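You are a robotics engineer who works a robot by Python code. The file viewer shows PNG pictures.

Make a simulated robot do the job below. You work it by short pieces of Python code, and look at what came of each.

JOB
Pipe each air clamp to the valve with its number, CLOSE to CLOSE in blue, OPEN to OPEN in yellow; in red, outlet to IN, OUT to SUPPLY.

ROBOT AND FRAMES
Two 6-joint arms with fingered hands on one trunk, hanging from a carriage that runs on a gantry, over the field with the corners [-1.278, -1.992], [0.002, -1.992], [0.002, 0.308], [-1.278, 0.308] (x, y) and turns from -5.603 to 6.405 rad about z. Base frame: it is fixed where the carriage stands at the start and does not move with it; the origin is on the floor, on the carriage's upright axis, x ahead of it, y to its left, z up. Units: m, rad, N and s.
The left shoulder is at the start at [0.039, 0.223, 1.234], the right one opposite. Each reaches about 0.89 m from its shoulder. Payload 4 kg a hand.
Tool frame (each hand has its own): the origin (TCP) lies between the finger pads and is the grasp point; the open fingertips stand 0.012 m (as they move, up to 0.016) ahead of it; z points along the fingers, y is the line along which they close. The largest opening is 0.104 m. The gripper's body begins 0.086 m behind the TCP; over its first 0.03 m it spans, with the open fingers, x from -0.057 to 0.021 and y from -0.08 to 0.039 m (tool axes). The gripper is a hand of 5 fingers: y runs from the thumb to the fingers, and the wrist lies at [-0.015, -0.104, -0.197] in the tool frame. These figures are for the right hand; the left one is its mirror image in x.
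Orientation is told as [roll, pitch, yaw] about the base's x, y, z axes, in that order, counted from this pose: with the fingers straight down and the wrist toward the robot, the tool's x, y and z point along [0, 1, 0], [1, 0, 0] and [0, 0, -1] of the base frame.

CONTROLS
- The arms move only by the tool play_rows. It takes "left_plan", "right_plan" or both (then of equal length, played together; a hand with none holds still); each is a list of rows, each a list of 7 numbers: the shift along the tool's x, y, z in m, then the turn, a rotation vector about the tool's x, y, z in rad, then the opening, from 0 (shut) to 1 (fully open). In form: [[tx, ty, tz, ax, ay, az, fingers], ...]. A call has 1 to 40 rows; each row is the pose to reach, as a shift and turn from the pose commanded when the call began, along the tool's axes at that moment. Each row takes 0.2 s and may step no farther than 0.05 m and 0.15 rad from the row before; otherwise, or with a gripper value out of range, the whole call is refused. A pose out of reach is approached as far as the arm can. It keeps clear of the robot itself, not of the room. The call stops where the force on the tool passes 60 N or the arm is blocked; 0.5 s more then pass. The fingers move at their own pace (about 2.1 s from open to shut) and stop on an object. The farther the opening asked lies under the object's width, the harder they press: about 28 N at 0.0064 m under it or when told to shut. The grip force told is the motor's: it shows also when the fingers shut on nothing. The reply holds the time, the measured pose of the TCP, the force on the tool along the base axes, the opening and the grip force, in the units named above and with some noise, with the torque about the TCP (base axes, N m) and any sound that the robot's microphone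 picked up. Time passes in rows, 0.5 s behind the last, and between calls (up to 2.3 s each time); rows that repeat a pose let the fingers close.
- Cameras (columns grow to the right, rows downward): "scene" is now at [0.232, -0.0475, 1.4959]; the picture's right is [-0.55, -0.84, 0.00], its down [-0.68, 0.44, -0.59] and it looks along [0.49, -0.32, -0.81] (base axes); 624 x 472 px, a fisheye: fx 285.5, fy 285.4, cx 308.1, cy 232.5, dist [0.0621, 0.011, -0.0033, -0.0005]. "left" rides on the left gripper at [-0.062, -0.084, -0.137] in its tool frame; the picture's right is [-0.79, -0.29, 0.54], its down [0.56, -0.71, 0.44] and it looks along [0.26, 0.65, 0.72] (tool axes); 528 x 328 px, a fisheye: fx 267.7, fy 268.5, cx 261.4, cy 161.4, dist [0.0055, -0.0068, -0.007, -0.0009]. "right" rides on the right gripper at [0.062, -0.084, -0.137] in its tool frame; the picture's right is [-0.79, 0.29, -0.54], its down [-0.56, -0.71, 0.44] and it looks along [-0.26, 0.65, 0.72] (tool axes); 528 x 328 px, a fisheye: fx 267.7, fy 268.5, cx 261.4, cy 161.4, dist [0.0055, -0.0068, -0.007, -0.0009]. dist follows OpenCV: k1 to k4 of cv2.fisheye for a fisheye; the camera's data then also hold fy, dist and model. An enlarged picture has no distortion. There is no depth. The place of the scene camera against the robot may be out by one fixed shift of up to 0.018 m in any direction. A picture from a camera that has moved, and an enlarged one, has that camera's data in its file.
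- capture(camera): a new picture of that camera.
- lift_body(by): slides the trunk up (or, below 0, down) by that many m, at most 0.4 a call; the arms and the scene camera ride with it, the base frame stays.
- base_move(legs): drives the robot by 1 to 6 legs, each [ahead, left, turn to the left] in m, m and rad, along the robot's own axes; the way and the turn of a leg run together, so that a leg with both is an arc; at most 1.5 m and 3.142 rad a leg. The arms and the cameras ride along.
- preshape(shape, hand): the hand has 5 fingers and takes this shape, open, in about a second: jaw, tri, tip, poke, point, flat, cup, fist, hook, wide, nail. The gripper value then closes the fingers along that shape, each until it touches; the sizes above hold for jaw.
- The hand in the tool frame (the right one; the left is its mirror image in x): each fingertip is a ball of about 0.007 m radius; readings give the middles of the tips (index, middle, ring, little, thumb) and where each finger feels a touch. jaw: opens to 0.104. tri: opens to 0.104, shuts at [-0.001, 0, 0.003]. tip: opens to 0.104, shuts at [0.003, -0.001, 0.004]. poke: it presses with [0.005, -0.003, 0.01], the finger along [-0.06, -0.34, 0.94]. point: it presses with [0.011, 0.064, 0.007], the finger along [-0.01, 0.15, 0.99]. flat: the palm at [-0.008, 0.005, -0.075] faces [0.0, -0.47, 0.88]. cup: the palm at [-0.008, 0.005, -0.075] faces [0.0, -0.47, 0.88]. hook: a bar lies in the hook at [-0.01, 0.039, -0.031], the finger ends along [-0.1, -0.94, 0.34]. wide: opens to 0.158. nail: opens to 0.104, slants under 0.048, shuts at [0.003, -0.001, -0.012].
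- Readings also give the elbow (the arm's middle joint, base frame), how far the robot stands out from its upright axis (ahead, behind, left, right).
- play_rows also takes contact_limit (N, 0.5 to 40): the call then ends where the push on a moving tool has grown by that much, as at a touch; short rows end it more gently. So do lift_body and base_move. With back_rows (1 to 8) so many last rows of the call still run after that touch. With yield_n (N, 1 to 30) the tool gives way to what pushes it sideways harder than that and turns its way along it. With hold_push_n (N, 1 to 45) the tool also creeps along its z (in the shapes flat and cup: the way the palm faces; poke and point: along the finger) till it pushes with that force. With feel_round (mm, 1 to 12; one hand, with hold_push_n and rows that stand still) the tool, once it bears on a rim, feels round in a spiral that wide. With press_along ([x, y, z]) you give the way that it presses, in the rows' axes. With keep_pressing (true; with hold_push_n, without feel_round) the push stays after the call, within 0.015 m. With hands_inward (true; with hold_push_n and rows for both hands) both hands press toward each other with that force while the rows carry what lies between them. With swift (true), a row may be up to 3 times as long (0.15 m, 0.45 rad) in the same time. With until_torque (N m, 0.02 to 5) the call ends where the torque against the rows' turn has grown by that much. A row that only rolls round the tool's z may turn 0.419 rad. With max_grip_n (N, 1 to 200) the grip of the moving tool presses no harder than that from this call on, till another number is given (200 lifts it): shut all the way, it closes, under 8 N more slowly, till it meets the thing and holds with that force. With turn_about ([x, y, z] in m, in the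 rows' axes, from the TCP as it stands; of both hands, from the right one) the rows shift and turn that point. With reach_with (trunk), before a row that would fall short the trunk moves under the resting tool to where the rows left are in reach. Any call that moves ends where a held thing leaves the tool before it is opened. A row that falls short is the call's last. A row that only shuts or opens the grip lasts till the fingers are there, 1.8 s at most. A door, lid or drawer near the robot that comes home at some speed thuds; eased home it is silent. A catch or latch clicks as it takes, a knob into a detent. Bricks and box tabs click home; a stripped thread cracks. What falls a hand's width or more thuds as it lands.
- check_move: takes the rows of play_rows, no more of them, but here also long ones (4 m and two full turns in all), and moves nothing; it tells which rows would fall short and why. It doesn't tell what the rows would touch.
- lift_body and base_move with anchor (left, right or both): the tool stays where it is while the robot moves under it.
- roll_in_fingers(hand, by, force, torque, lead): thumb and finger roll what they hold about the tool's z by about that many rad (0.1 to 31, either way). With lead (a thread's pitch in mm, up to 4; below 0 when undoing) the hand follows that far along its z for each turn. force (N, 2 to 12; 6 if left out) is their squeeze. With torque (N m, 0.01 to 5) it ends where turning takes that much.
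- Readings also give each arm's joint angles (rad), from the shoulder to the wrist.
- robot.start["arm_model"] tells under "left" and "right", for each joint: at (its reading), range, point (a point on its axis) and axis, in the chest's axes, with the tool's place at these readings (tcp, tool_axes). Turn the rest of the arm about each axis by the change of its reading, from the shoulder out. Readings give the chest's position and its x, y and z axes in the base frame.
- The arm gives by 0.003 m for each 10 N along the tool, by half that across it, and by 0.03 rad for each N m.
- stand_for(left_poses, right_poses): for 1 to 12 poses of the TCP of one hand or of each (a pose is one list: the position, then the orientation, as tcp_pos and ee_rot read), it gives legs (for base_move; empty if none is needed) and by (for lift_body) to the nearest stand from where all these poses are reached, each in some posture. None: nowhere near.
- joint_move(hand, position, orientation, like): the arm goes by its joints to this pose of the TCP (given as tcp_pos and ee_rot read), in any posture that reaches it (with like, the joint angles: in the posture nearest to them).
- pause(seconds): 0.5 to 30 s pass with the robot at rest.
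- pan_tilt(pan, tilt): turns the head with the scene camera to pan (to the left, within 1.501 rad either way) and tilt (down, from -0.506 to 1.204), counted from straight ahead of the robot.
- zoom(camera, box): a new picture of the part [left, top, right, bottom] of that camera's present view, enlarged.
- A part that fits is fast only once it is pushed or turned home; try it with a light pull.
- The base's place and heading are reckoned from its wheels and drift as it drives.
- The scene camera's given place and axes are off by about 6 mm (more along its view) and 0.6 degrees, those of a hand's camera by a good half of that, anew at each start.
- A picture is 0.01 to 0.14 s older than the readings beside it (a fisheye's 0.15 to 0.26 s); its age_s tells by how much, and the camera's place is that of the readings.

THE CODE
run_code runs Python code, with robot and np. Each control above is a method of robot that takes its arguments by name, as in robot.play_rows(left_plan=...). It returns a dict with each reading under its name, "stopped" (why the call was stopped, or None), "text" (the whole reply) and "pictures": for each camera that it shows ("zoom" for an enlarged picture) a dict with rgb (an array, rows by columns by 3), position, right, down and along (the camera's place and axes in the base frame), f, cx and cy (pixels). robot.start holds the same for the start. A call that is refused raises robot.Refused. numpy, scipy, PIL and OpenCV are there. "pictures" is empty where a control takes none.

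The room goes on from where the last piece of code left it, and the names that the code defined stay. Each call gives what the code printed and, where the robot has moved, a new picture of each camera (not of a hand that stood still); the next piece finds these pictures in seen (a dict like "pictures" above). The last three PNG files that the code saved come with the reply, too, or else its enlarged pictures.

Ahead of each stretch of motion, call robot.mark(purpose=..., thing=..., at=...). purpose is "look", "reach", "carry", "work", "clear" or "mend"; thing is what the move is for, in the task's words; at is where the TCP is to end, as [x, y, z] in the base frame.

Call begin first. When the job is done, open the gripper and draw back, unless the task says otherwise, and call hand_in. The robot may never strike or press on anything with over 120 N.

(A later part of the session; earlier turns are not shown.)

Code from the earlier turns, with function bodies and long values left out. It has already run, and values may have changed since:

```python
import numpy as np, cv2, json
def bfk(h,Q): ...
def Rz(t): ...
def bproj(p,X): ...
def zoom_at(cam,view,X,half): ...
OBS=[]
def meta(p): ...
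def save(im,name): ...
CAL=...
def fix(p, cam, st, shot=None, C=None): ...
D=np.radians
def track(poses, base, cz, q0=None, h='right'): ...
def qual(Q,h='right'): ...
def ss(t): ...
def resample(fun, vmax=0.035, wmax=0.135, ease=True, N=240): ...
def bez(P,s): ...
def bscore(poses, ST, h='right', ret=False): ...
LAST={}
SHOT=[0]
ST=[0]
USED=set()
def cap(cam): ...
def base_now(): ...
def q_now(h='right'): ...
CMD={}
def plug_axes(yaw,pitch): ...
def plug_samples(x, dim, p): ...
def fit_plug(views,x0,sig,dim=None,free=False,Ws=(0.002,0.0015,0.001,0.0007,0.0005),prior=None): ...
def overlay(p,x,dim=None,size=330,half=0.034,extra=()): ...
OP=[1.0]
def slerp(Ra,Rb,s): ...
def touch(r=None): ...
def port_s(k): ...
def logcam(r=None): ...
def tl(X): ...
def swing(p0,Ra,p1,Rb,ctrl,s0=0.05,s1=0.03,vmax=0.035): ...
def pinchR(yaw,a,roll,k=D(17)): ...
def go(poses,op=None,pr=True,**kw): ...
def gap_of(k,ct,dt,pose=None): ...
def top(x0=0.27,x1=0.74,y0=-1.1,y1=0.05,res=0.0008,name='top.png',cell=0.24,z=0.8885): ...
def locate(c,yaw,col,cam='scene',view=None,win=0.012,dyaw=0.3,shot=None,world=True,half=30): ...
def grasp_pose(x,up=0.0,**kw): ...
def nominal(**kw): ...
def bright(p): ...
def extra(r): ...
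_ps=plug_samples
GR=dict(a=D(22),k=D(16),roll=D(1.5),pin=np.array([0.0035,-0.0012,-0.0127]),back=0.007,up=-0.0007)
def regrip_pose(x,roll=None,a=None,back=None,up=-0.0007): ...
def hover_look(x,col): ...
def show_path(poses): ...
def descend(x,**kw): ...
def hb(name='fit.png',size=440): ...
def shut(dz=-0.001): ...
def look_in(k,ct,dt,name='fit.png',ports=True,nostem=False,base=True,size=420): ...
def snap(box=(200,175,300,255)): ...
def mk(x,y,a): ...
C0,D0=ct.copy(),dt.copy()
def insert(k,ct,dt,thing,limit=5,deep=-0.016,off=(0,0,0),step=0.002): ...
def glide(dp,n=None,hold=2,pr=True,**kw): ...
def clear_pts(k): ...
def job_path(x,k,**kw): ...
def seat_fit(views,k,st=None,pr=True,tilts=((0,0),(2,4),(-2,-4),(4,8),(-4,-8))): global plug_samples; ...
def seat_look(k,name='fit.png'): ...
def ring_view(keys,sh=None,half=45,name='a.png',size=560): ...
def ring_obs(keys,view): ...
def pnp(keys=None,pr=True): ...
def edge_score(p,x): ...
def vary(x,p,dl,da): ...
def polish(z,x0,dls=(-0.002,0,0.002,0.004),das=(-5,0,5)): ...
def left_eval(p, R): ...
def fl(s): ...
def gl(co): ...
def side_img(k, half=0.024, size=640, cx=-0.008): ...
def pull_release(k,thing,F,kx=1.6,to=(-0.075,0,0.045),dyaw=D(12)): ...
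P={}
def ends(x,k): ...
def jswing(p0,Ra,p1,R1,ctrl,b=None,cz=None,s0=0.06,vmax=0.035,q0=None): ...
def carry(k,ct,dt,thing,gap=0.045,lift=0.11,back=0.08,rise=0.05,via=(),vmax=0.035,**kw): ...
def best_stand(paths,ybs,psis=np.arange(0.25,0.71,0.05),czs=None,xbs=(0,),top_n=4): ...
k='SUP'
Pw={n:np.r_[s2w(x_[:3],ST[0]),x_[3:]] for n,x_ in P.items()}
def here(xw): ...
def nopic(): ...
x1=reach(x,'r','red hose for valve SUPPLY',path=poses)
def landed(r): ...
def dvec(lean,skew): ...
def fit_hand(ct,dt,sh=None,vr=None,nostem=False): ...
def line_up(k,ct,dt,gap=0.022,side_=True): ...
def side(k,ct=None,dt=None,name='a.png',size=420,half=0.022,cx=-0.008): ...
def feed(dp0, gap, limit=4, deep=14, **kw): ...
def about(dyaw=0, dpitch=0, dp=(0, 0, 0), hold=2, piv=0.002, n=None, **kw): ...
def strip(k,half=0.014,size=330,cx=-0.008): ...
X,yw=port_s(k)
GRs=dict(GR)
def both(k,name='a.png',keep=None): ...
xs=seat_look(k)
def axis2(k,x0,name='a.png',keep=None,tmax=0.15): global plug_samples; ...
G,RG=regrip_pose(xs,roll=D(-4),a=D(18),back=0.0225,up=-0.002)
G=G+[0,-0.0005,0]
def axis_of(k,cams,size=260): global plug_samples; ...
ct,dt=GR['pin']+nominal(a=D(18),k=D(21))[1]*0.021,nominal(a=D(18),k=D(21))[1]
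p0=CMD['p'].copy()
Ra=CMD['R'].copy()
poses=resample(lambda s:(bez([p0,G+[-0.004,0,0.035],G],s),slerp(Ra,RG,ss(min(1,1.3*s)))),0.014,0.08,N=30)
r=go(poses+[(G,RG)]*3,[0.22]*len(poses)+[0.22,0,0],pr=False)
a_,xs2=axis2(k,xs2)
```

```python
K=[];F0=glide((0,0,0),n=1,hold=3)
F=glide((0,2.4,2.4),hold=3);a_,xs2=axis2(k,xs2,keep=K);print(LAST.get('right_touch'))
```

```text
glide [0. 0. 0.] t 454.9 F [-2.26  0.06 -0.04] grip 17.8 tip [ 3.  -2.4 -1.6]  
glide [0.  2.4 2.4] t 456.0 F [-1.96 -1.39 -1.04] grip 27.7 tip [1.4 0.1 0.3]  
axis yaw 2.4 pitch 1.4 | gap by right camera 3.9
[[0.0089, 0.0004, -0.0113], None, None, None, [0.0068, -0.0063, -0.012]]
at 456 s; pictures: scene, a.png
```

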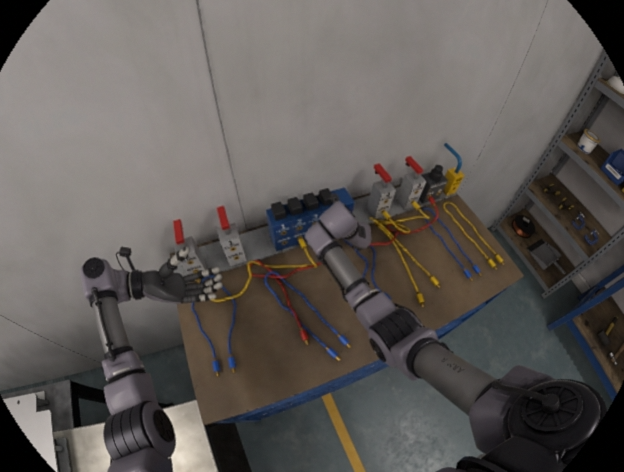

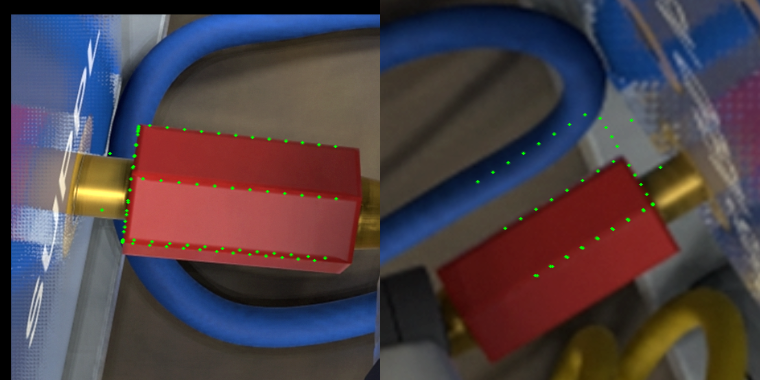

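```python
ROLL=xs[5]
def axis2(k,roll,name='a.png',keep=None):
    global plug_samples
    st=ST[0];X,yw=port_s(k);N=[];ims_=[]
    plug_samples=lambda x,dim,p:(lambda S:S[(S[:,0]<2)|((S[:,0]==2)&(S[:,2]<0.3))])(_ps(x,dim,p))
    try:
        for cam,half in(('right',48),('left',16)):
            z=fix(zoom_at(cam,fix(cap(cam),cam,st),X+[-0.018,0,0],half),cam,st);C=[]
            for du in(-0.003,0,0.003):
                for dv in(-0.003,0,0.003):
                    for ro in(roll,roll+0.3,roll-0.3):
                        x,_,inl=fit_plug([z],np.r_[X+[-0.020,0,0]+z['right']*du+z['down']*dv,yw+D(1),D(1),ro],np.r_[.003,.003,.003,.06,.06,.2],Ws=(0.002,0.001,0.0005));C.append((edge_score(z,x),x))
            x=max(C,key=lambda a:a[0])[1];d=plug_axes(x[3],x[4])[0];N.append(np.cross(d,z['position']-x[:3]));ims_.append(overlay(bright(z),x,size=340,half=0.026))
    finally:plug_samples=_ps
    d=np.cross(*N);d/=np.linalg.norm(d)*np.sign(d[0]);a=np.degrees([np.arctan2(d[1],d[0])-yw,np.arcsin(d[2])]);print('axis yaw %.1f pitch %.1f'%tuple(a))
    im=np.hstack(ims_+[strip(k,size=340)])
    if keep is not None:keep.append(im);im=np.vstack(keep)
    save(im,name);return a
K=[];a_=axis2(k,ROLL,keep=K)
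F=glide((1.5,np.clip(a_[0]*1.2,-3,3),np.clip(a_[1]*1.0,-3,3)),hold=3);a_=axis2(k,ROLL,keep=K)
```

```text
axis yaw 2.6 pitch 1.7
glide [1.5 3.  1.7] t 457.1 F [-3.99 -1.97 -0.93] grip 28.1 tip [2.9 2.5 0.9]  
axis yaw -1.6 pitch 0.3
at 457 s; pictures: scene, right, a.png
```

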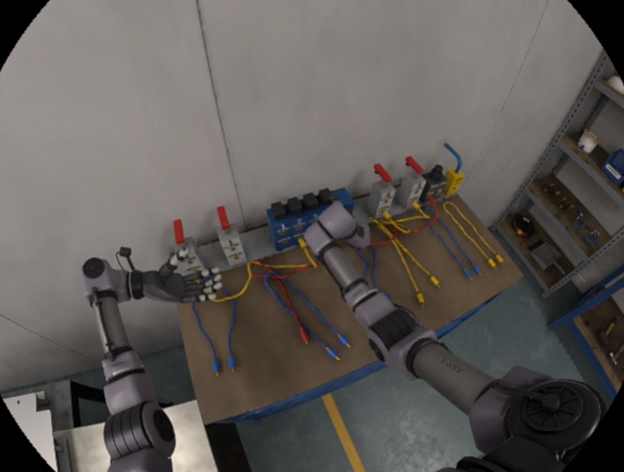

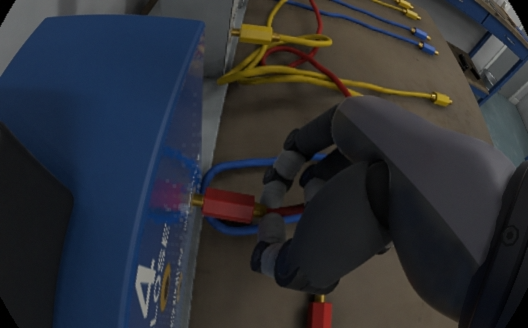

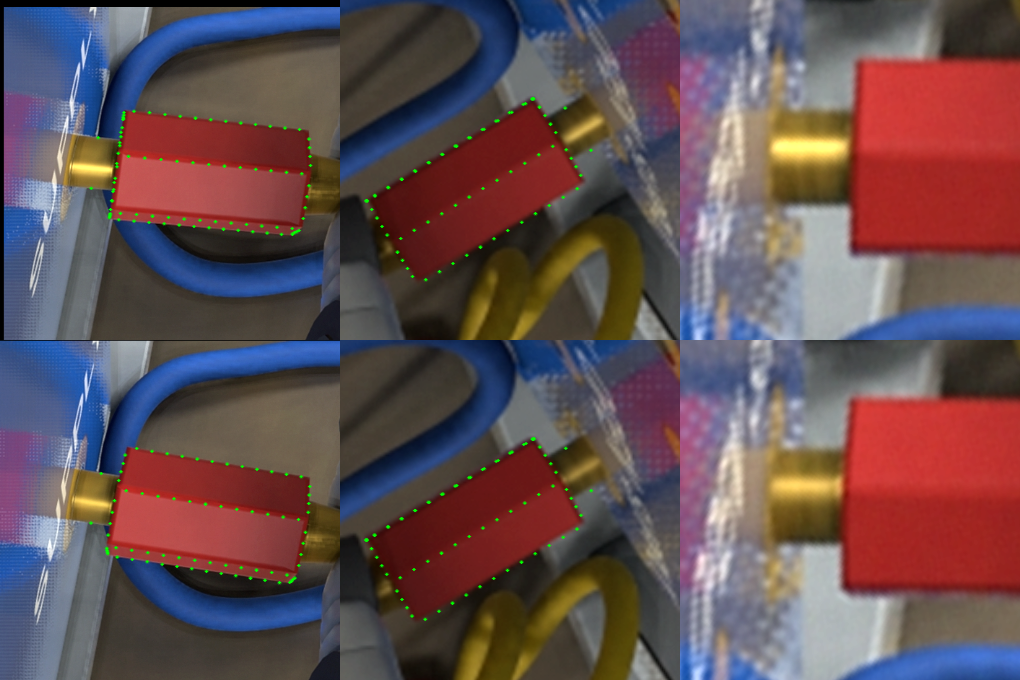

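```python
S_=[];robot.mark(purpose='work',thing='red plug into valve SUPPLY: press home',at=(CMD['p']+[0.012,0,0]).tolist())
F=glide((4,-2.2,-0.2),hold=2);S_.append(strip(k,size=300))
for i in range(3):
    F=glide((4,0.5*F[1],0.5*F[2]+0.5),hold=2);S_.append(strip(k,size=300))
    if F[0]<-19:break
a_=axis2(k,ROLL,name='b.png');save(np.hstack(S_),'a.png');print(LAST.get('right_touch'))
```

```text
glide [ 4.  -2.2 -0.2] t 458.2 F [-8.45 -1.31 -0.99] grip 27.9 tip [ 4.   0.8 -0.1]  
glide [ 4.  -0.7  0. ] t 459.3 F [-13.07  -1.65  -0.87] grip 28.2 tip [ 5.2 -1.2 -1.1]  
glide [ 4.  -0.8  0.1] t 460.4 F [-12.92  -0.92  -1.15] grip 27.9 tip [10.1 -0.4 -0.7]  ['heard: snap']
glide [ 4.  -0.5 -0.1] t 461.5 F [-16.34  -0.05   0.84] grip 27.9 tip [11.9 -0.9 -2.7]  
axis yaw 1.8 pitch 1.6
[[0.0058, 0.0011, -0.0132], None, None, None, [0.0031, -0.0064, -0.0145]]
at 462 s; pictures: scene, right, b.png, a.png
```

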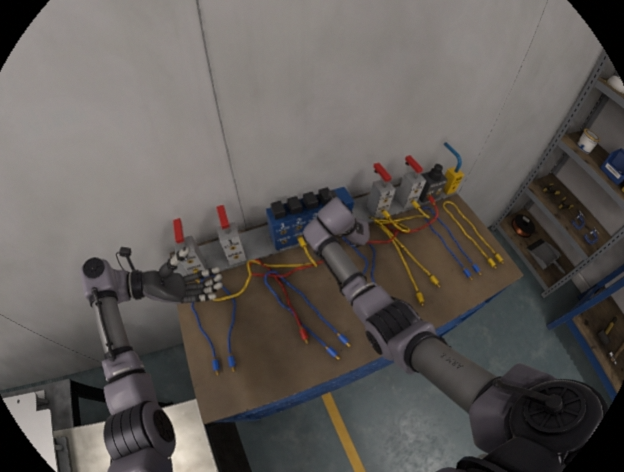

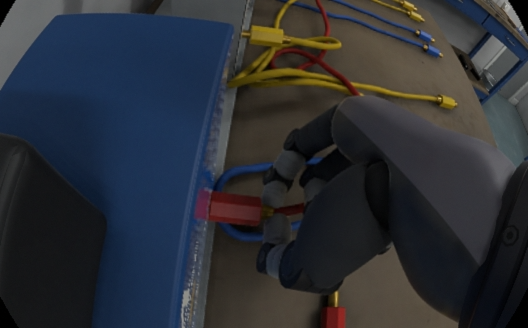

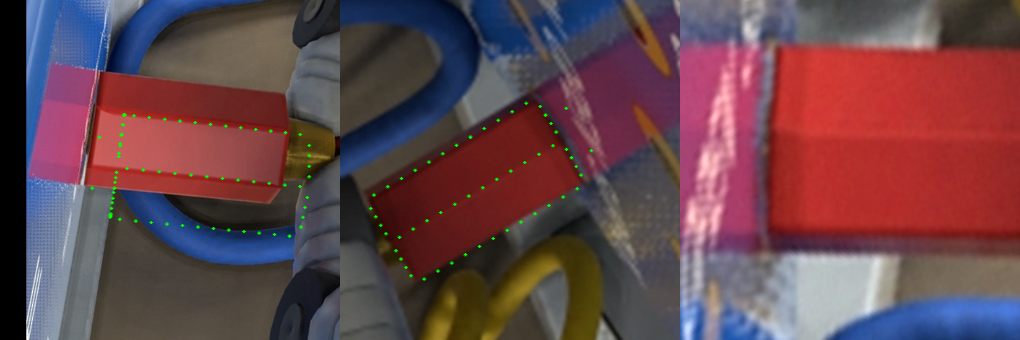

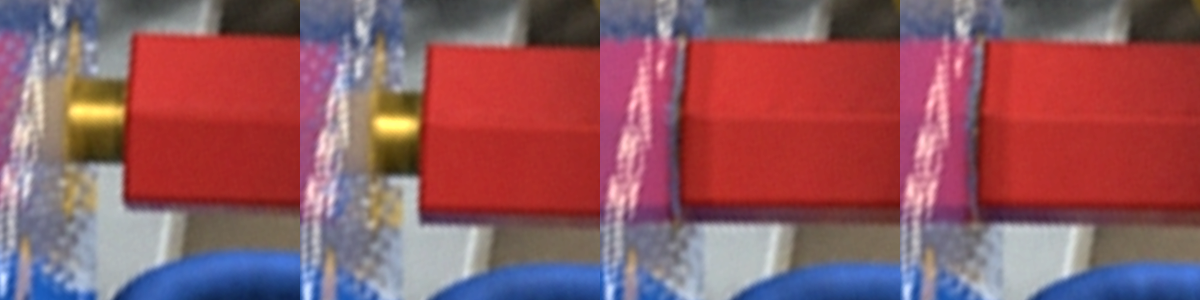

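```python
HOME={'SUP'}
robot.mark(purpose='work',thing='red plug in valve SUPPLY: light pull',at=(CMD['p']+[-0.016,0,0]).tolist())
F=glide((-17,0,-1),n=4);s1=strip(k,size=300)
if F[0]<2.5:F=glide((-3,0,0))
s2=strip(k,size=300);save(np.hstack([s1,s2]),'a.png');print(LAST.get('right_touch'))
```

```text
glide [-17.   0.  -1.] t 462.8 F [ 7.54 -2.41 -1.53] grip 28.3 tip [ 7.5 -0.1  3.9]  
[[0.0088, 0.0013, -0.0118], None, None, None, None]
at 463 s; pictures: scene, right, left, a.png
```

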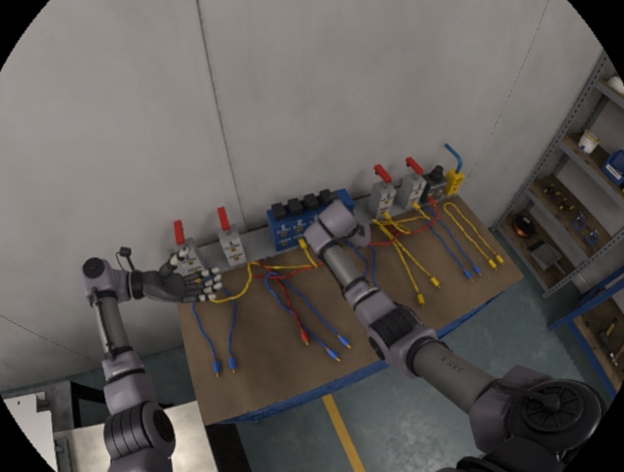

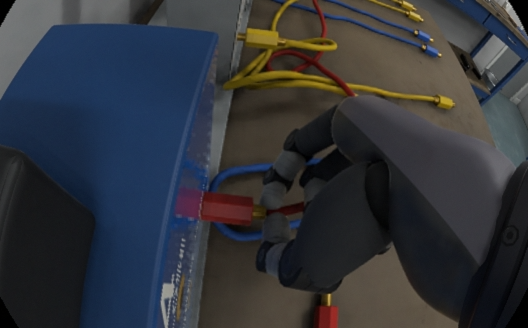

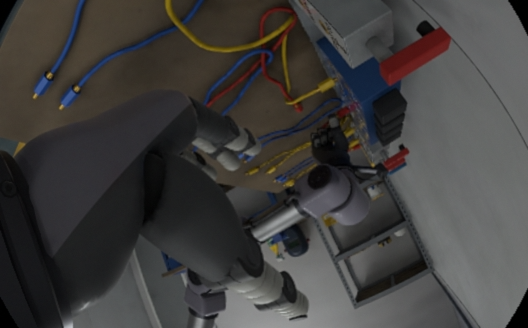

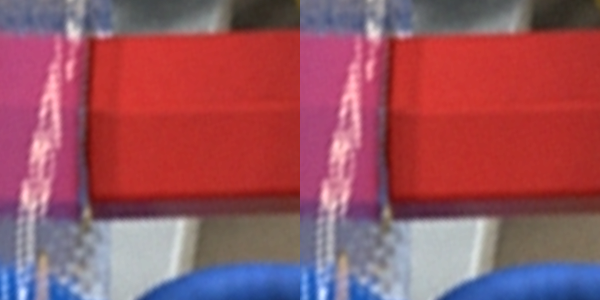

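```python
FA,FR,FK=D(18),D(-4),D(21)
def ferrule_pose(x,back=0.021,roll=None,a=None):
    d,l,u=plug_axes(x[3],x[4]);yw=CAL['stand'][ST[0]][2]+CAL['rack'][1];R=pinchR(yw,FA if a is None else a,FR if roll is None else roll,FK)
    return x[:3]-d*back+[0,-0.0005,-0.002]-R@GR['pin'],R
def nominal_seat(k,gap=0.0065):
    X,yw=port_s(k);return np.r_[X-Rz(yw)@[0.014+gap,0,0],yw,0,0]
def leave_to(k_from,thing,p1,R1,dp=(0,0,0),op=0.22,purpose='clear',vmax=0.03,top=0.045,mid=None):
    # open, rise off the plug and flow on to p1,R1
    p0=CMD['p']+np.array(dp);Rn=CMD['R'].copy();robot.mark(purpose=purpose,thing=thing,at=np.array(p1).tolist())
    q=p0+[0,0,0.0015];poses=[(p0,Rn),(q,Rn)]+swing(q,Rn,p1,R1,[q+[-0.004,0,top+0.02],(p1+[0,0,0.02] if mid is None else mid)],0.2,0.0,vmax=vmax)
    r=go(poses,op,pr=False);logcam();USED.add(k_from);print('t',r['time'],r['stopped'] or '','F',r['right_ft_force'],extra(r));return r
HOV=np.array([-0.014,0,0.036])
G,RG=ferrule_pose(nominal_seat('v2O'));b,cz=base_now();print(bscore([(G+HOV,RG),(G+[0.02,0,0],RG)],[(*b,cz)]))
r=leave_to('SUP','yellow plug in valve 2 OPEN',G+HOV,RG,dp=(0.005,-0.001,-0.001),purpose='reach');k='v2O'
xs=seat_look(k)
```

```text
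[0.2797]
t 465.3  F [0.2, -0.1, -0.3] []
seat v2O gap mm 6.9 yz [-1.2 -2.1] | inl,yaw,pitch [(0.97, 1.5, 2.5), (0.93, 1.8, 3.3), (0.92, 1.8, 3.3)]
at 465 s; pictures: scene, right, fit.png
```

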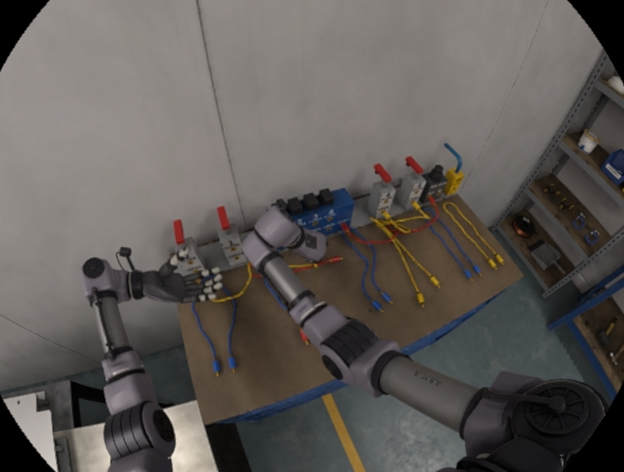

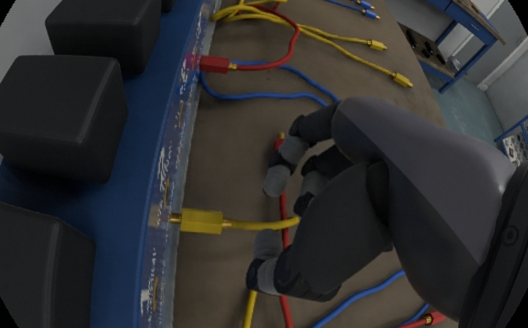

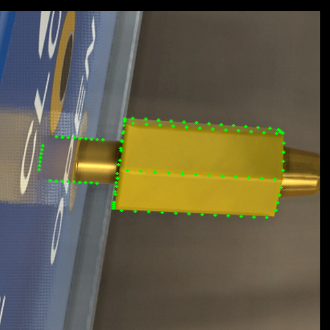

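```python
def take_ferrule(k,xs,thing,roll=None,a=None):
    global ct,dt
    G,RG=ferrule_pose(xs,roll=roll,a=a);dt=nominal(a=FA if a is None else a,k=FK)[1];ct=GR['pin']+dt*0.021
    robot.mark(purpose='reach',thing=thing,at=G.tolist());p0=CMD['p'].copy();Ra=CMD['R'].copy()
    poses=resample(lambda s:(bez([p0,G+[-0.003,0,0.022],G],s),slerp(Ra,RG,ss(min(1,1.3*s)))),0.014,0.08,N=30)
    r=go(poses+[(G,RG)]*2,[OP[0]]*len(poses)+[OP[0],0],pr=False);print('t',r['time'],r['stopped'] or '','F',r['right_ft_force'],'w',r['right_width'],'grip',r['right_grip_force'],r.get('right_touch'));return r
def snapped(r):return any('snap' in l for l in extra(r))
def push_home(k,thing,e=(0,0),dist=18,limit=24,over=1.5):
    # e: the tail's way to the axis (y,z in mm)
    pa=CMD['p'].copy();Rn=CMD['R'].copy();robot.mark(purpose='work',thing=thing+': press home',at=(pa+[0.008,0,0]).tolist());poses=[]
    for s in [1.5]+list(np.arange(4,dist+0.1,2.0)):
        f=np.interp(s,[0,1.5,4,12],[0,0.8*over,over,1.0]);poses.append((pa+np.array([s,e[0]*f-0.03*s,e[1]*f+0.10*s])/1000,Rn))
    r=go(poses+poses[-1:]*2,0.0,pr=False,contact_limit=limit,max_grip_n=200);F=np.array(r.get('right_mean force',r['right_ft_force']))
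    print('push t',r['time'],(r['stopped'] or '')[:30],'F',F,'grip',r['right_grip_force'],'tip',gap_of(k,ct,dt),extra(r))
    if snapped(r):HOME.add(k)
    return F
def tail(xs,k):return -np.array([np.sin(xs[3]-port_s(k)[1]),np.sin(xs[4])])*-41
print(tail(xs,k));r=take_ferrule(k,xs,'yellow plug in valve 2 OPEN')
T=r.get('right_touch') or [None]*5
if T[0] is not None and T[4] is not None and r['right_width']<0.010:
    F=push_home(k,'yellow plug in valve 2 OPEN',tail(xs,k))
both(k)
```

```text
[1.1049 1.7726]
t 468.1  F [0.5, -1.0, 0.5] w 0.0036 grip 27.6 [[0.006, 0.0004, -0.016], None, None, None, [0.0036, -0.0054, -0.0164]]
push t 470.5  F [-18.86   0.32  -2.58] grip 28.3 tip [13.8 -4.4 -7.6] []
at 471 s; pictures: scene, right, left, a.png
```

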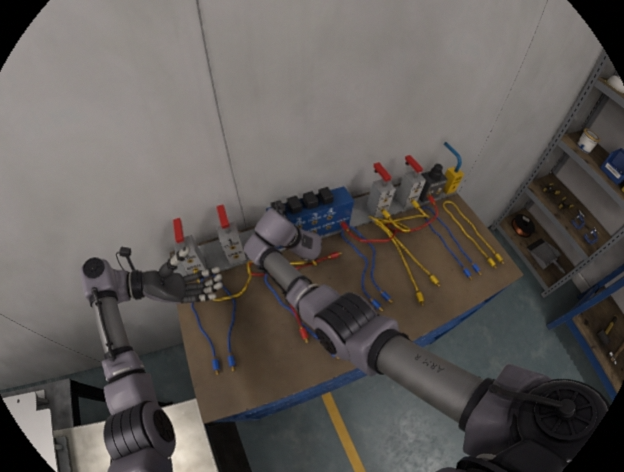

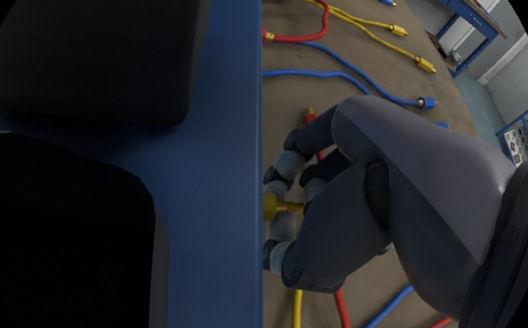

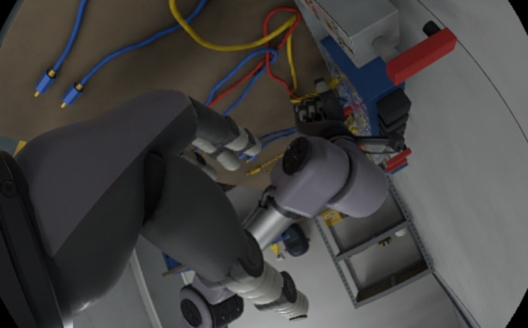

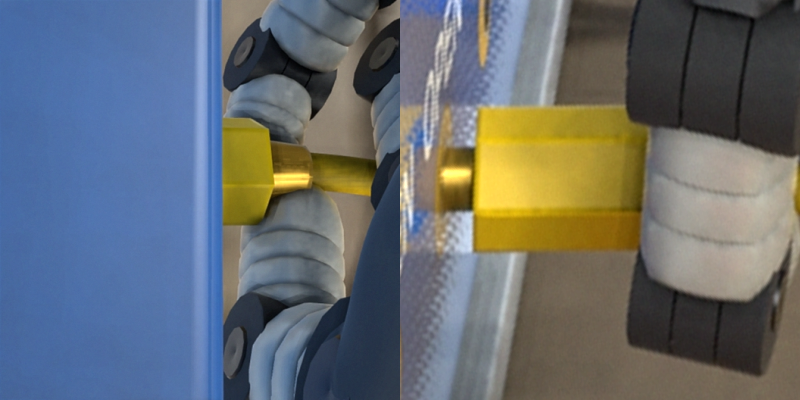

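```python
print('pnp of the hover:',[(o_['k']) for o_ in OBS if o_.get('shot')==SHOT[0]],np.round(CAL['shot'][('right',SHOT[0])]*1000,1))
pa=CMD['p'].copy();Rn=CMD['R'].copy();robot.mark(purpose='mend',thing='yellow plug in valve 2 OPEN',at=(pa+[-0.0155,0,0.001]).tolist())
q=pa+[-0.0155,0.0004,0.0014];poses=[(pa+[-0.005,0,-0.001],Rn),(pa+[-0.010,0,-0.002],Rn),(pa+[-0.011,0,-0.002],Rn),(pa+[-0.0155,0,0],Rn),(q,Rn),(q,Rn)]
r=go(poses,[0,0,0.2,0.2,0.2,0],pr=False);print('t',r['time'],'F',r['right_ft_force'],'w',r['right_width'],'grip',r['right_grip_force'],r.get('right_touch'),'tip',gap_of(k,ct,dt));touch();both(k)
```

```text
pnp of the hover: [] [ 1.5 -1.1 -0.6  0.8 -1.2 -1.5]
t 474.3 F [-1.8, -2.0, -0.1] w 0.0022 grip 28.1 [[0.0063, 0.0006, -0.0116], None, None, None, [0.002, -0.0056, -0.014]] tip [ 9.7 -2.6 -0.2]
   tips [[0.0065, 0.0061, -0.0123], [-0.0102, -0.0044, -0.056], [0.0001, -0.0105, -0.0144]] touch [[0.0063, 0.0006, -0.0116], None, None, None, [0.002, -0.0056, -0.014]]
at 474 s; pictures: scene, right, a.png
```

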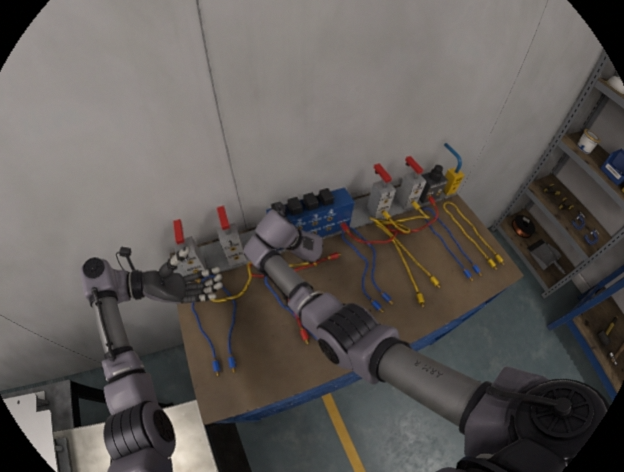

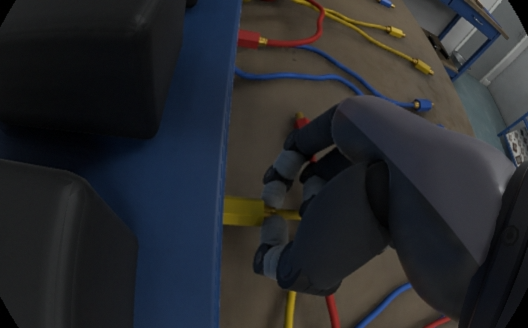

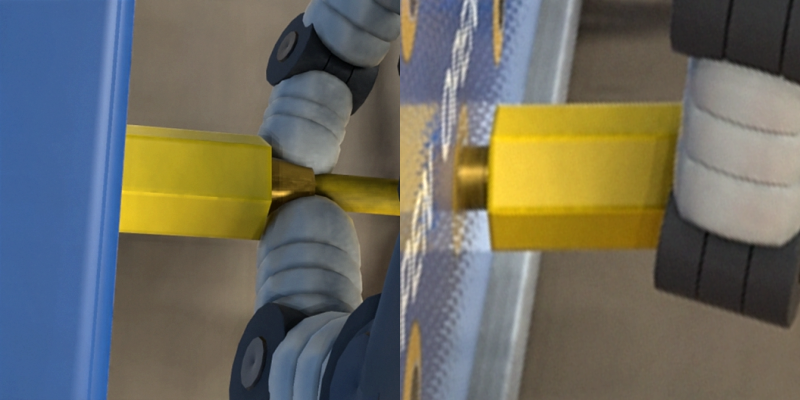

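```python
F=push_home(k,'yellow plug in valve 2 OPEN',(-1.0,0),dist=16,over=1.0);touch();both(k)
```

```text
push t 476.5  F [-18.31  -1.3   -0.05] grip 28.2 tip [17.6 -6.3 -3.6] ['heard: snap']
   tips [[0.0065, 0.0061, -0.0123], [-0.0098, -0.0031, -0.058], [-0.0027, -0.0084, -0.0157]] touch [[0.0065, 0.0023, -0.0129], None, None, None, [-0.0003, -0.0034, -0.0157]]
at 477 s; pictures: scene, right, a.png
```

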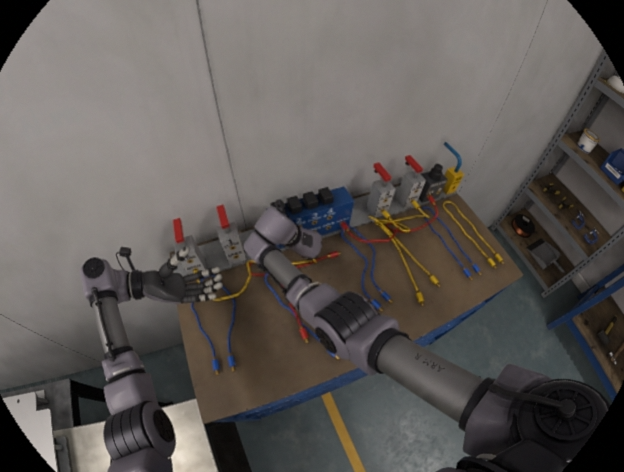

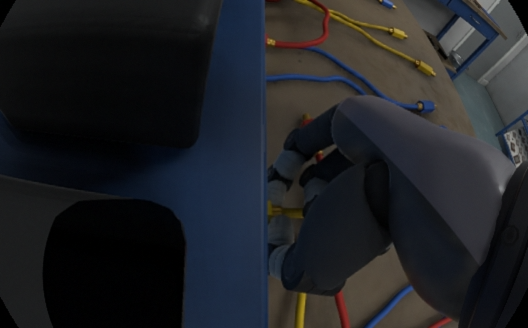

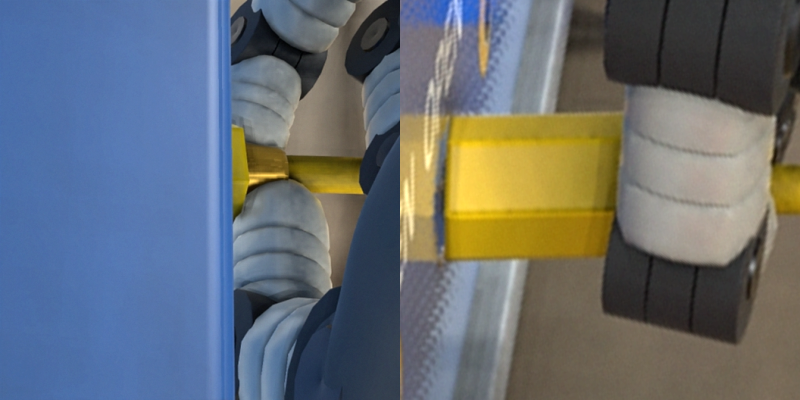

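```python
def light_pull(k,thing,F,kx=1.4,want=4.0):
    d=(F[0]-want)/kx;robot.mark(purpose='work',thing=thing+': light pull',at=(CMD['p']+[d/1000,0,0]).tolist())
    F=glide((d,0.02*-d,0.06*d),n=4)
    if F[0]<2:F=glide((-(want-F[0])/kx,0,0))
    return F
F=light_pull(k,'yellow plug in valve 2 OPEN',F)
view=cap('scene')
for nm in('YC-L','YB-L'):
    x,z=locate(Pw[nm][:2],Pw[nm][3],'y',view=view,win=0.02,dyaw=0.35);x[3]%=2*np.pi;P[nm]=x
top(0.27,0.74,-0.95,-0.45,res=0.001,name='top.png')
```

```text
glide [-15.9   0.3  -1. ] t 477.8 F [ 7.14 -1.22 -2.09] grip 28.0 tip [13.  -3.9 -0.1]  
plug scene [ 0.426  -0.7285  0.8883] yaw 187.3 pitch -0.2 inl 0.93 score 1.21
plug scene [ 0.3958 -0.6511  0.8883] yaw 165.5 pitch -0.1 inl 0.91 score 1.27
at 478 s; pictures: scene, right, left, top.png
```

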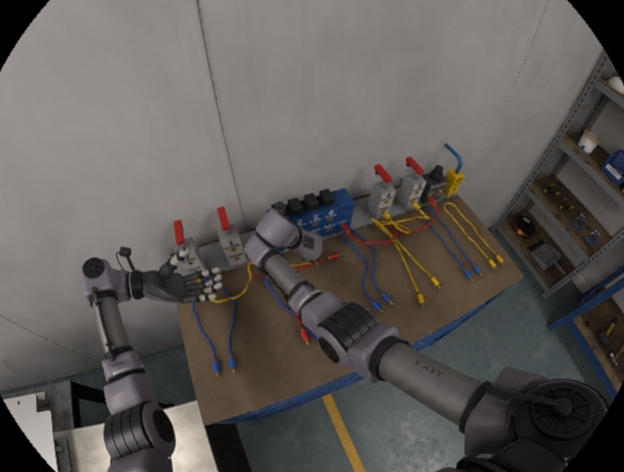

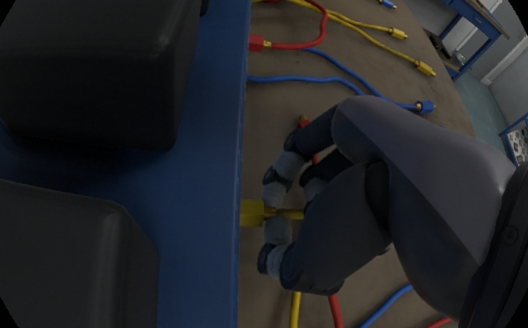

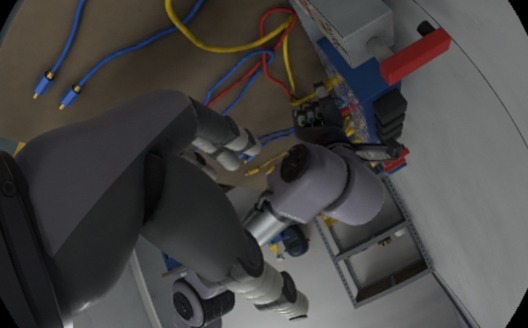

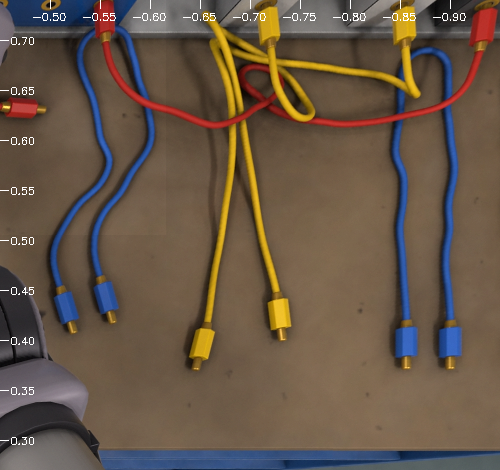

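```python
GR.update(a=D(23),k=D(17),up=-0.003,back=0.008);FA,FR=D(22),D(-7)
def leave_reach(k_from,x,col,thing,dp=(0,0,0),h=0.03,lift=0.07,back=0.03,**kw):
    p0=CMD['p']+np.array(dp);Rn=CMD['R'].copy();q=p0+[0,0,0.0015];G,RG=grasp_pose(x,**kw);p1=G+[0,0,h];b,cz=base_now()
    path=jswing(q,Rn,p1,RG,[q+[-0.006,0,lift],q+[-back-0.05,0,lift],p1+[0,0,0.11]],s0=0.12)
    ql=qual(track(path+[(G,RG)],b,cz,q_now()));print('rows',len(path),'qual',ql);show_path(path)
    if ql[0]<0.05:raise RuntimeError('poor path')
    robot.mark(purpose='reach',thing=thing,at=G.tolist());r=go([(p0,Rn),(q,Rn)]+path,0.22,pr=False);logcam();USED.add(k_from);print('t',r['time'],r['stopped'] or '','F',r['right_ft_force'],extra(r))
    x2=hover_look(x,col);x2[3]%=2*np.pi;return x2
x1=leave_reach('v2O',P['YC-L'],'y','yellow hose of clamp 4, for valve 4 OPEN',dp=(0.0045,-0.0005,-0.001));k='v4O'
r=descend(x1);hb('a.png',300)
if landed(r):
    r=shut(0 if r['right_mean force'][2]>2 else -0.0012);hb('a.png',300)
```

```text
rows 31 qual (-9, 9)
[[0.674, -0.387, 0.926], [0.65, -0.4, 0.959], [0.625, -0.423, 0.971], [0.599, -0.453, 0.977], [0.572, -0.489, 0.981], [0.544, -0.53, 0.981], [0.515, -0.575, 0.979], [0.488, -0.622, 0.973], [0.462, -0.669, 0.961], [0.44, -0.711, 0.937], [0.432, -0.727, 0.902]]
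Traceback (most recent call last):
  File "code210", line 9, in <module>
    x1=leave_reach('v2O',P['YC-L'],'y','yellow hose of clamp 4, for valve 4 OPEN',dp=(0.0045,-0.0005,-0.001));k='v4O'
  File "code210", line 6, in leave_reach
    if ql[0]<0.05:raise RuntimeError('poor path')
                  ^^^^^^^^^^^^^^^^^^^^^^^^^^^^^^^
RuntimeError: poor path
at 478 s; pictures: none, as the robot has not moved
```

```python
b,cz=base_now()
for nm in('YC-L','YB-L'):
    for a_,k_ in((23,17),(20,20),(16,22),(12,24)):
        G,RG=grasp_pose(P[nm],a=D(a_),k=D(k_));Q=track([(G+[0,0,0.04],RG),(G,RG)],b,cz);print(nm,a_,k_,qual(Q),None if Q is None else np.round(Q[-1],2))
G,RG=grasp_pose(P['YC-L']);q=CMD['p']+[0.0045,0,0.0005];p1=G+[0,0,0.03]
path=jswing(q,CMD['R'].copy(),p1,RG,[q+[-0.006,0,0.07],q+[-0.08,0,0.07],p1+[0,0,0.11]],s0=0.12)
for n in range(2,len(path)+1,3):
    Q=track(path[:n],b,cz,q_now());print(n,None if Q is None else np.round(Q[-1],2))
nopic()
```

```text
YC-L 23 17 (-9, 9) None
YC-L 20 20 (np.float64(0.22), 0.39) [ 0.55  0.78  0.49  1.13 -1.74 -1.77]
YC-L 16 22 (np.float64(0.33), 0.23) [ 0.33  0.85  0.77  1.35 -1.67 -1.64]
YC-L 12 24 (np.float64(0.44), 0.19) [ 0.2   0.9   0.91  1.49 -1.56 -1.59]
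YB-L 23 17 (np.float64(0.62), 0.14) [-0.09  0.95  1.29  1.66 -1.39 -1.07]
YB-L 20 20 (np.float64(0.76), 0.15) [-0.18  1.    1.38  1.7  -1.25 -1.03]
YB-L 16 22 (np.float64(0.74), 0.18) [-0.28  1.05  1.46  1.74 -1.1  -1.02]
YB-L 12 24 (np.float64(0.61), 0.23) [-0.38  1.11  1.53  1.78 -0.93 -1.01]
2 [ 0.72 -0.1   0.83 -0.58 -1.66  2.25]
5 [ 0.75 -0.03  0.9  -0.42 -1.83  1.82]
8 [ 0.78  0.07  0.91 -0.24 -1.94  1.41]
11 [ 0.78  0.17  0.91 -0.05 -2.01  1.02]
14 [ 0.76  0.28  0.91  0.16 -2.05  0.64]
17 [ 0.72  0.4   0.92  0.38 -2.07  0.26]
20 [ 0.66  0.52  0.95  0.61 -2.07 -0.11]
23 [ 0.57  0.65  0.96  0.85 -2.04 -0.5 ]
26 [ 0.49  0.76  0.93  1.06 -1.98 -0.93]
29 [ 0.47  0.83  0.77  1.18 -1.9  -1.44]
at 478 s; pictures: n.png
```

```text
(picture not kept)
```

```python
def jswing(p0,Ra,p1,R1,ctrl,b=None,cz=None,s0=0.06,vmax=0.035,q0=None):
    if b is None:b,cz=base_now();q0=q_now()
    Q0=track([(p0,Ra)],b,cz,q0);Q1=track([(p1,R1)],b,cz)
    if Q0 is None or Q1 is None:return None
    q0,q1=Q0[0],Q1[0];Rb_=Rz(-b[2]);o_=np.array([b[0],b[1],cz]);S=np.linspace(0,1,81)
    t=np.clip((S-s0)/(1-s0),0,1);t=0.5*(t+np.array([ss(a) for a in t]));Q=q0+(q1-q0)*t[:,None];Pp=np.array([bez([p0,*ctrl,p1],s) for s in S]);Pc=(Pp-o_)@Rb_.T
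    for _ in range(12):
        pc,Rc,Pj,W=bfk('right',Q);J=np.cross(W,pc[:,None]-Pj)[:,:3].transpose(0,2,1);Q[:,:3]+=np.clip(np.linalg.solve(J.transpose(0,2,1)@J+1e-5*np.eye(3),(J.transpose(0,2,1)@(Pc-pc)[...,None]))[...,0],-0.2,0.2)
    Rw=Rb_.T@bfk('right',Q)[1];Rw[0]=Ra;Rw[-1]=R1
    def f(s):
        i=min(int(s*80),79);a=s*80-i;return bez([p0,*ctrl,p1],s),slerp(Rw[i],Rw[i+1],a)
    return resample(f,vmax,0.135,N=80)
x1=leave_reach('v2O',P['YB-L'],'y','yellow hose of clamp 3, for valve 3 OPEN',dp=(0.0045,-0.0005,-0.001));k='v3O'
r=descend(x1);hb('a.png',300)
if landed(r):
    r=shut(0 if r['right_mean force'][2]>2 else -0.0012);hb('a.png',300)
```

```text
rows 29 qual (np.float64(0.3), 0.24)
[[0.676, -0.387, 0.916], [0.655, -0.394, 0.955], [0.626, -0.412, 0.969], [0.598, -0.434, 0.976], [0.571, -0.458, 0.98], [0.543, -0.486, 0.982], [0.514, -0.517, 0.981], [0.481, -0.554, 0.976], [0.441, -0.602, 0.963], [0.403, -0.651, 0.912]]
t 485.0  F [0.2, -0.4, 0.0] []
   camera pose - aim mm [ 2.  -1.  -2.1] [-0.1 -0.5  0.5]
plug right [ 0.3956 -0.6548  0.8883] yaw 165.3 pitch -0.5 inl 0.72 score 1.19
   vs scene mm [-0.2 -3.7 -0.1] deg -0.2
t 486.9  tcp [0.4017, -0.6554, 0.8733] aim [ 0.402  -0.656   0.8721] mean F [-0.72, 0.28, 3.56] T [0.01, -0.03, 0.0]
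   tips [[0.007, 0.0133, -0.0137], [-0.0096, -0.0048, -0.051], [0.0001, -0.0147, -0.0145]] touch [[0.0052, 0.0102, -0.0118], None, None, None, [0.0009, -0.0095, -0.012]]
t 488.2  tcp [0.4018, -0.6552, 0.8744] F [-3.2, 0.3, 6.9] [-1.02, 0.28, 4.56] w 0.0131 grip 27.9 []
   tips [[0.0067, 0.0112, -0.0134], [-0.0102, -0.004, -0.0572], [0.0, -0.0131, -0.0134]] touch [[0.0053, 0.0077, -0.0126], None, None, None, [-0.0002, -0.0093, -0.0126]]
at 488 s; pictures: scene, right, fit.png, a.png
```

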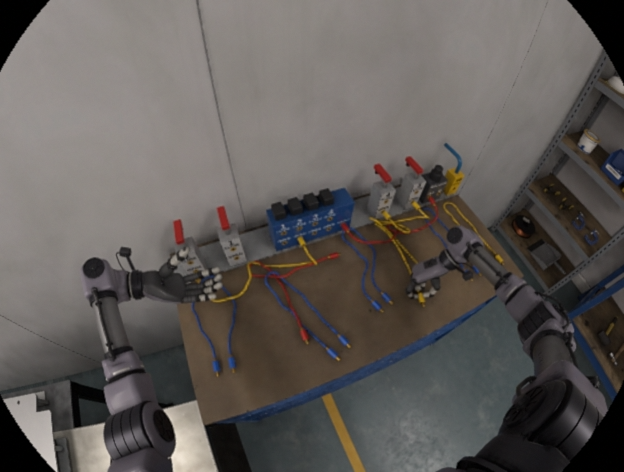

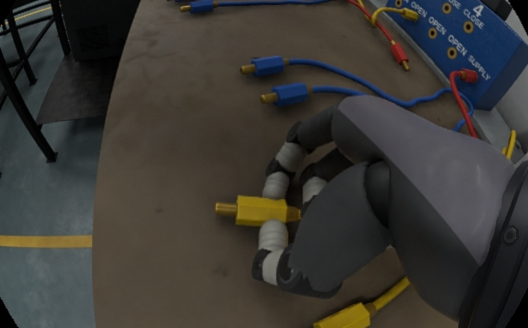

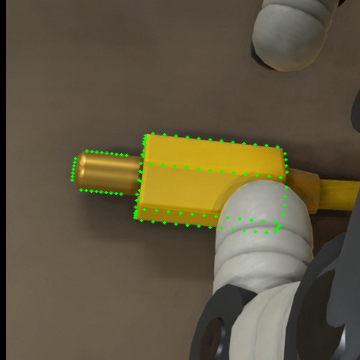

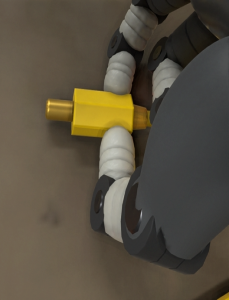

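```python
def ring_obs(keys,view):
    st=ST[0];vf=fix(view,'right',st);O=[];an=np.linspace(0,2*np.pi,48,endpoint=False)
    for j in keys:
        X,yw=port_s(j);d=X-vf['position'];n=np.linalg.norm(d)
        if j in USED or j=='AIR' or not(0.025<d[0]/n<0.25) or d@vf['along']/n<0.75:continue
        z=zoom_at('right',vf,X,int(max(30,3.6/n*1.15)))
        if z is None:continue
        zf=fix(z,'right',st);im=cv2.GaussianBlur(z['rgb'].astype(np.float32),(0,0),1.2);g=(im[...,0]-im[...,2])/(im.sum(2)+10)
        ring=lambda rs:bproj(zf,np.array([X+Rz(yw)@[0,r_*np.cos(a),r_*np.sin(a)] for r_ in rs for a in an]))
        A=ring((0.0056,0.0068,0.0079));B=ring((0.0099,0.011));u=bproj(zf,X);E=ring((0.0087,));B=np.vstack([B,E+np.sign(E[:,:1]-u[0]-(E[:,1:]-u[1])*np.polyfit(E[:,1],E[:,0],1)[0])*[4,0]])
        if min(A.min(),B.min())<3 or max(A.max(),B.max())>g.shape[0]-3:continue
        w=int(zf['f']*0.0042/n);K_=np.zeros(g.shape,np.float32)
        for Pq,wt in((A,1/len(A)),(B,-1/len(B))):
            for q in Pq:K_[int(round(q[1])),int(round(q[0]))]+=wt
        ys,xs_=np.nonzero(K_);y0,y1,x0,x1=ys.min(),ys.max()+1,xs_.min(),xs_.max()+1;gp=cv2.copyMakeBorder(g,w,w,w,w,cv2.BORDER_REPLICATE)
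        S=cv2.GaussianBlur(cv2.matchTemplate(gp[y0:y1+2*w,x0:x1+2*w],K_[y0:y1,x0:x1],cv2.TM_CCORR),(0,0),1.0);iy,ix=np.unravel_index(S.argmax(),S.shape)
        if S.max()>0.07 and 1<iy<2*w-1 and 1<ix<2*w-1:O.append(dict(k=j,p=meta(z),uv=u+[ix-w,iy-w],s=float(S.max())))
    return O
PIT=D(5);RI=D(-9)
r=carry(k,C0,D0,'yellow hose to valve 3 OPEN',gap=0.036,lift=0.13,back=0.08,rise=0.06)
ct,dt=look_in(k,C0,D0,size=340);print('tip by reading now',gap_of(k,ct,dt));z=side(k,ct,dt,half=0.03,cx=-0.022)
```

```text
carry rows [(28, (np.float64(0.34), 0.23)), (26, (-9, 9))]
t 494.3  F [0.8, -0.2, -0.7] w 0.0093 grip 12.8 []
pnp ['v3C', 'v4C', 'v3O', 'v4O'] shift mm [-1.5  2.3  0.4] rms 6.91
held [ 5.5 -2.9 -4.3] tip [ 27.9 -13.8   6.2] lean 22.8 skew 26.0 | tip rel port [-38.8   2.5  -9.7] yaw,pitch [ 2.1 -4.9] [(0.65, 0.73, -4.9), (0.65, 0.77, -4.8), (0.65, 0.76, -4.9)]
tip by reading now [-38.7  -0.2 -10.7]
side view: px/mm 7.0 1 mm to the left looks like dz -0.48
at 498 s; pictures: scene, right, fit.png, a.png
```

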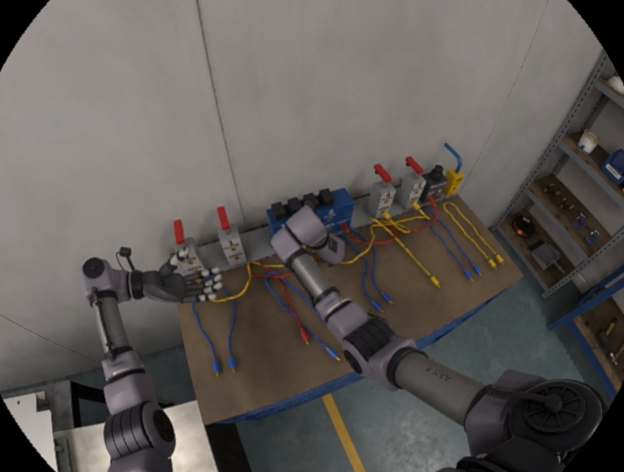

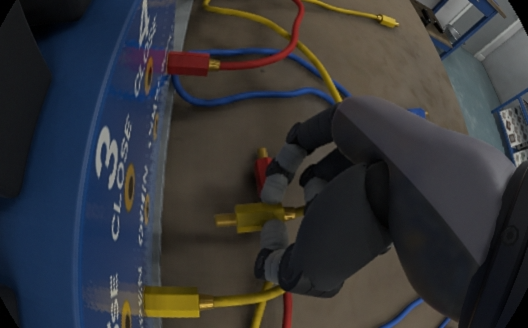

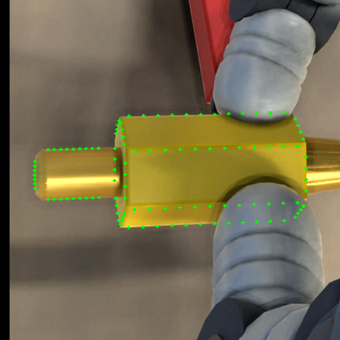

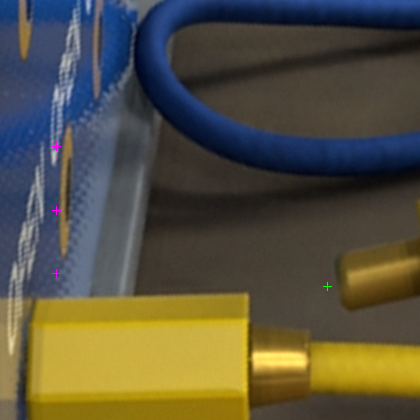

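```python
ims=[];snap((210,170,300,260));im=strip(k,half=0.045,size=400,cx=-0.045);save(np.hstack([ims[0],im]),'a.png')
r=robot.check_move(right_plan=[[0,0,0,0,0,0,0]]);print(LAST['right_fingertips'],LAST.get('right_touch'))
```

```text
[[0.0067, 0.0113, -0.0119], [-0.0104, -0.0018, -0.0589], [-0.0271, -0.0047, -0.0649], [-0.0437, -0.0059, -0.0715], [-0.0018, -0.0122, -0.0139]] [[0.0028, 0.0071, -0.007], None, None, None, [-0.0008, -0.0065, -0.0101]]
at 501 s; pictures: scene, a.png
```

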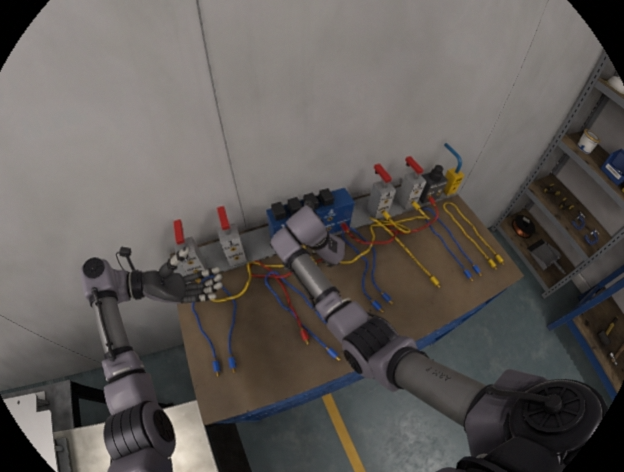

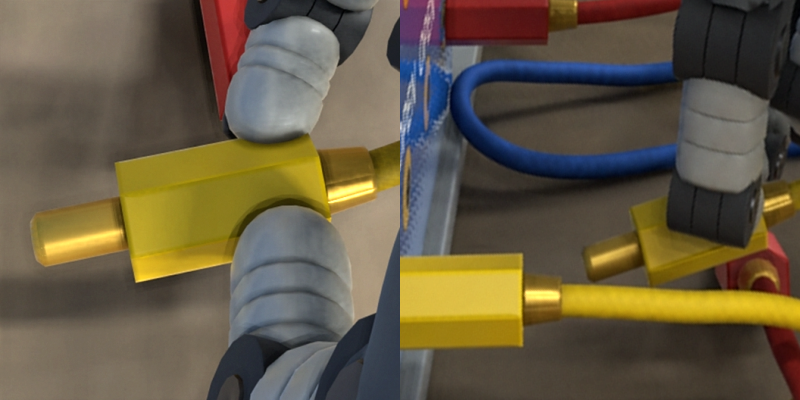

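```python
GR.update(a=D(13),k=D(23),up=-0.003,back=0.007)
xd=np.r_[0.552,-0.445,0.8885,D(6),0,0];G,RG=grasp_pose(xd);p0=CMD['p'].copy();Ra=CMD['R'].copy();G1=G+[0,0,0.0075]
robot.mark(purpose='mend',thing='yellow plug slipping: lay it down and grip anew',at=G.tolist())
poses=resample(lambda s:(bez([p0,p0+[-0.04,0,0.008],G1+[0,0,0.035],G1],s),slerp(Ra,RG,ss(s))),0.025,0.1,N=30)
r=go(poses+[(G1,RG),(G1+[0,0,0.004],RG)],[0.0]*len(poses)+[0.24,0.24],pr=False);print(r['time'],r['stopped'],r['right_ft_force'],r['right_width'],extra(r));hb('a.png',360)
```

```text
503.4 None [0.4, 0.1, -0.3] 0.0246 []
at 503 s; pictures: scene, right, a.png
```

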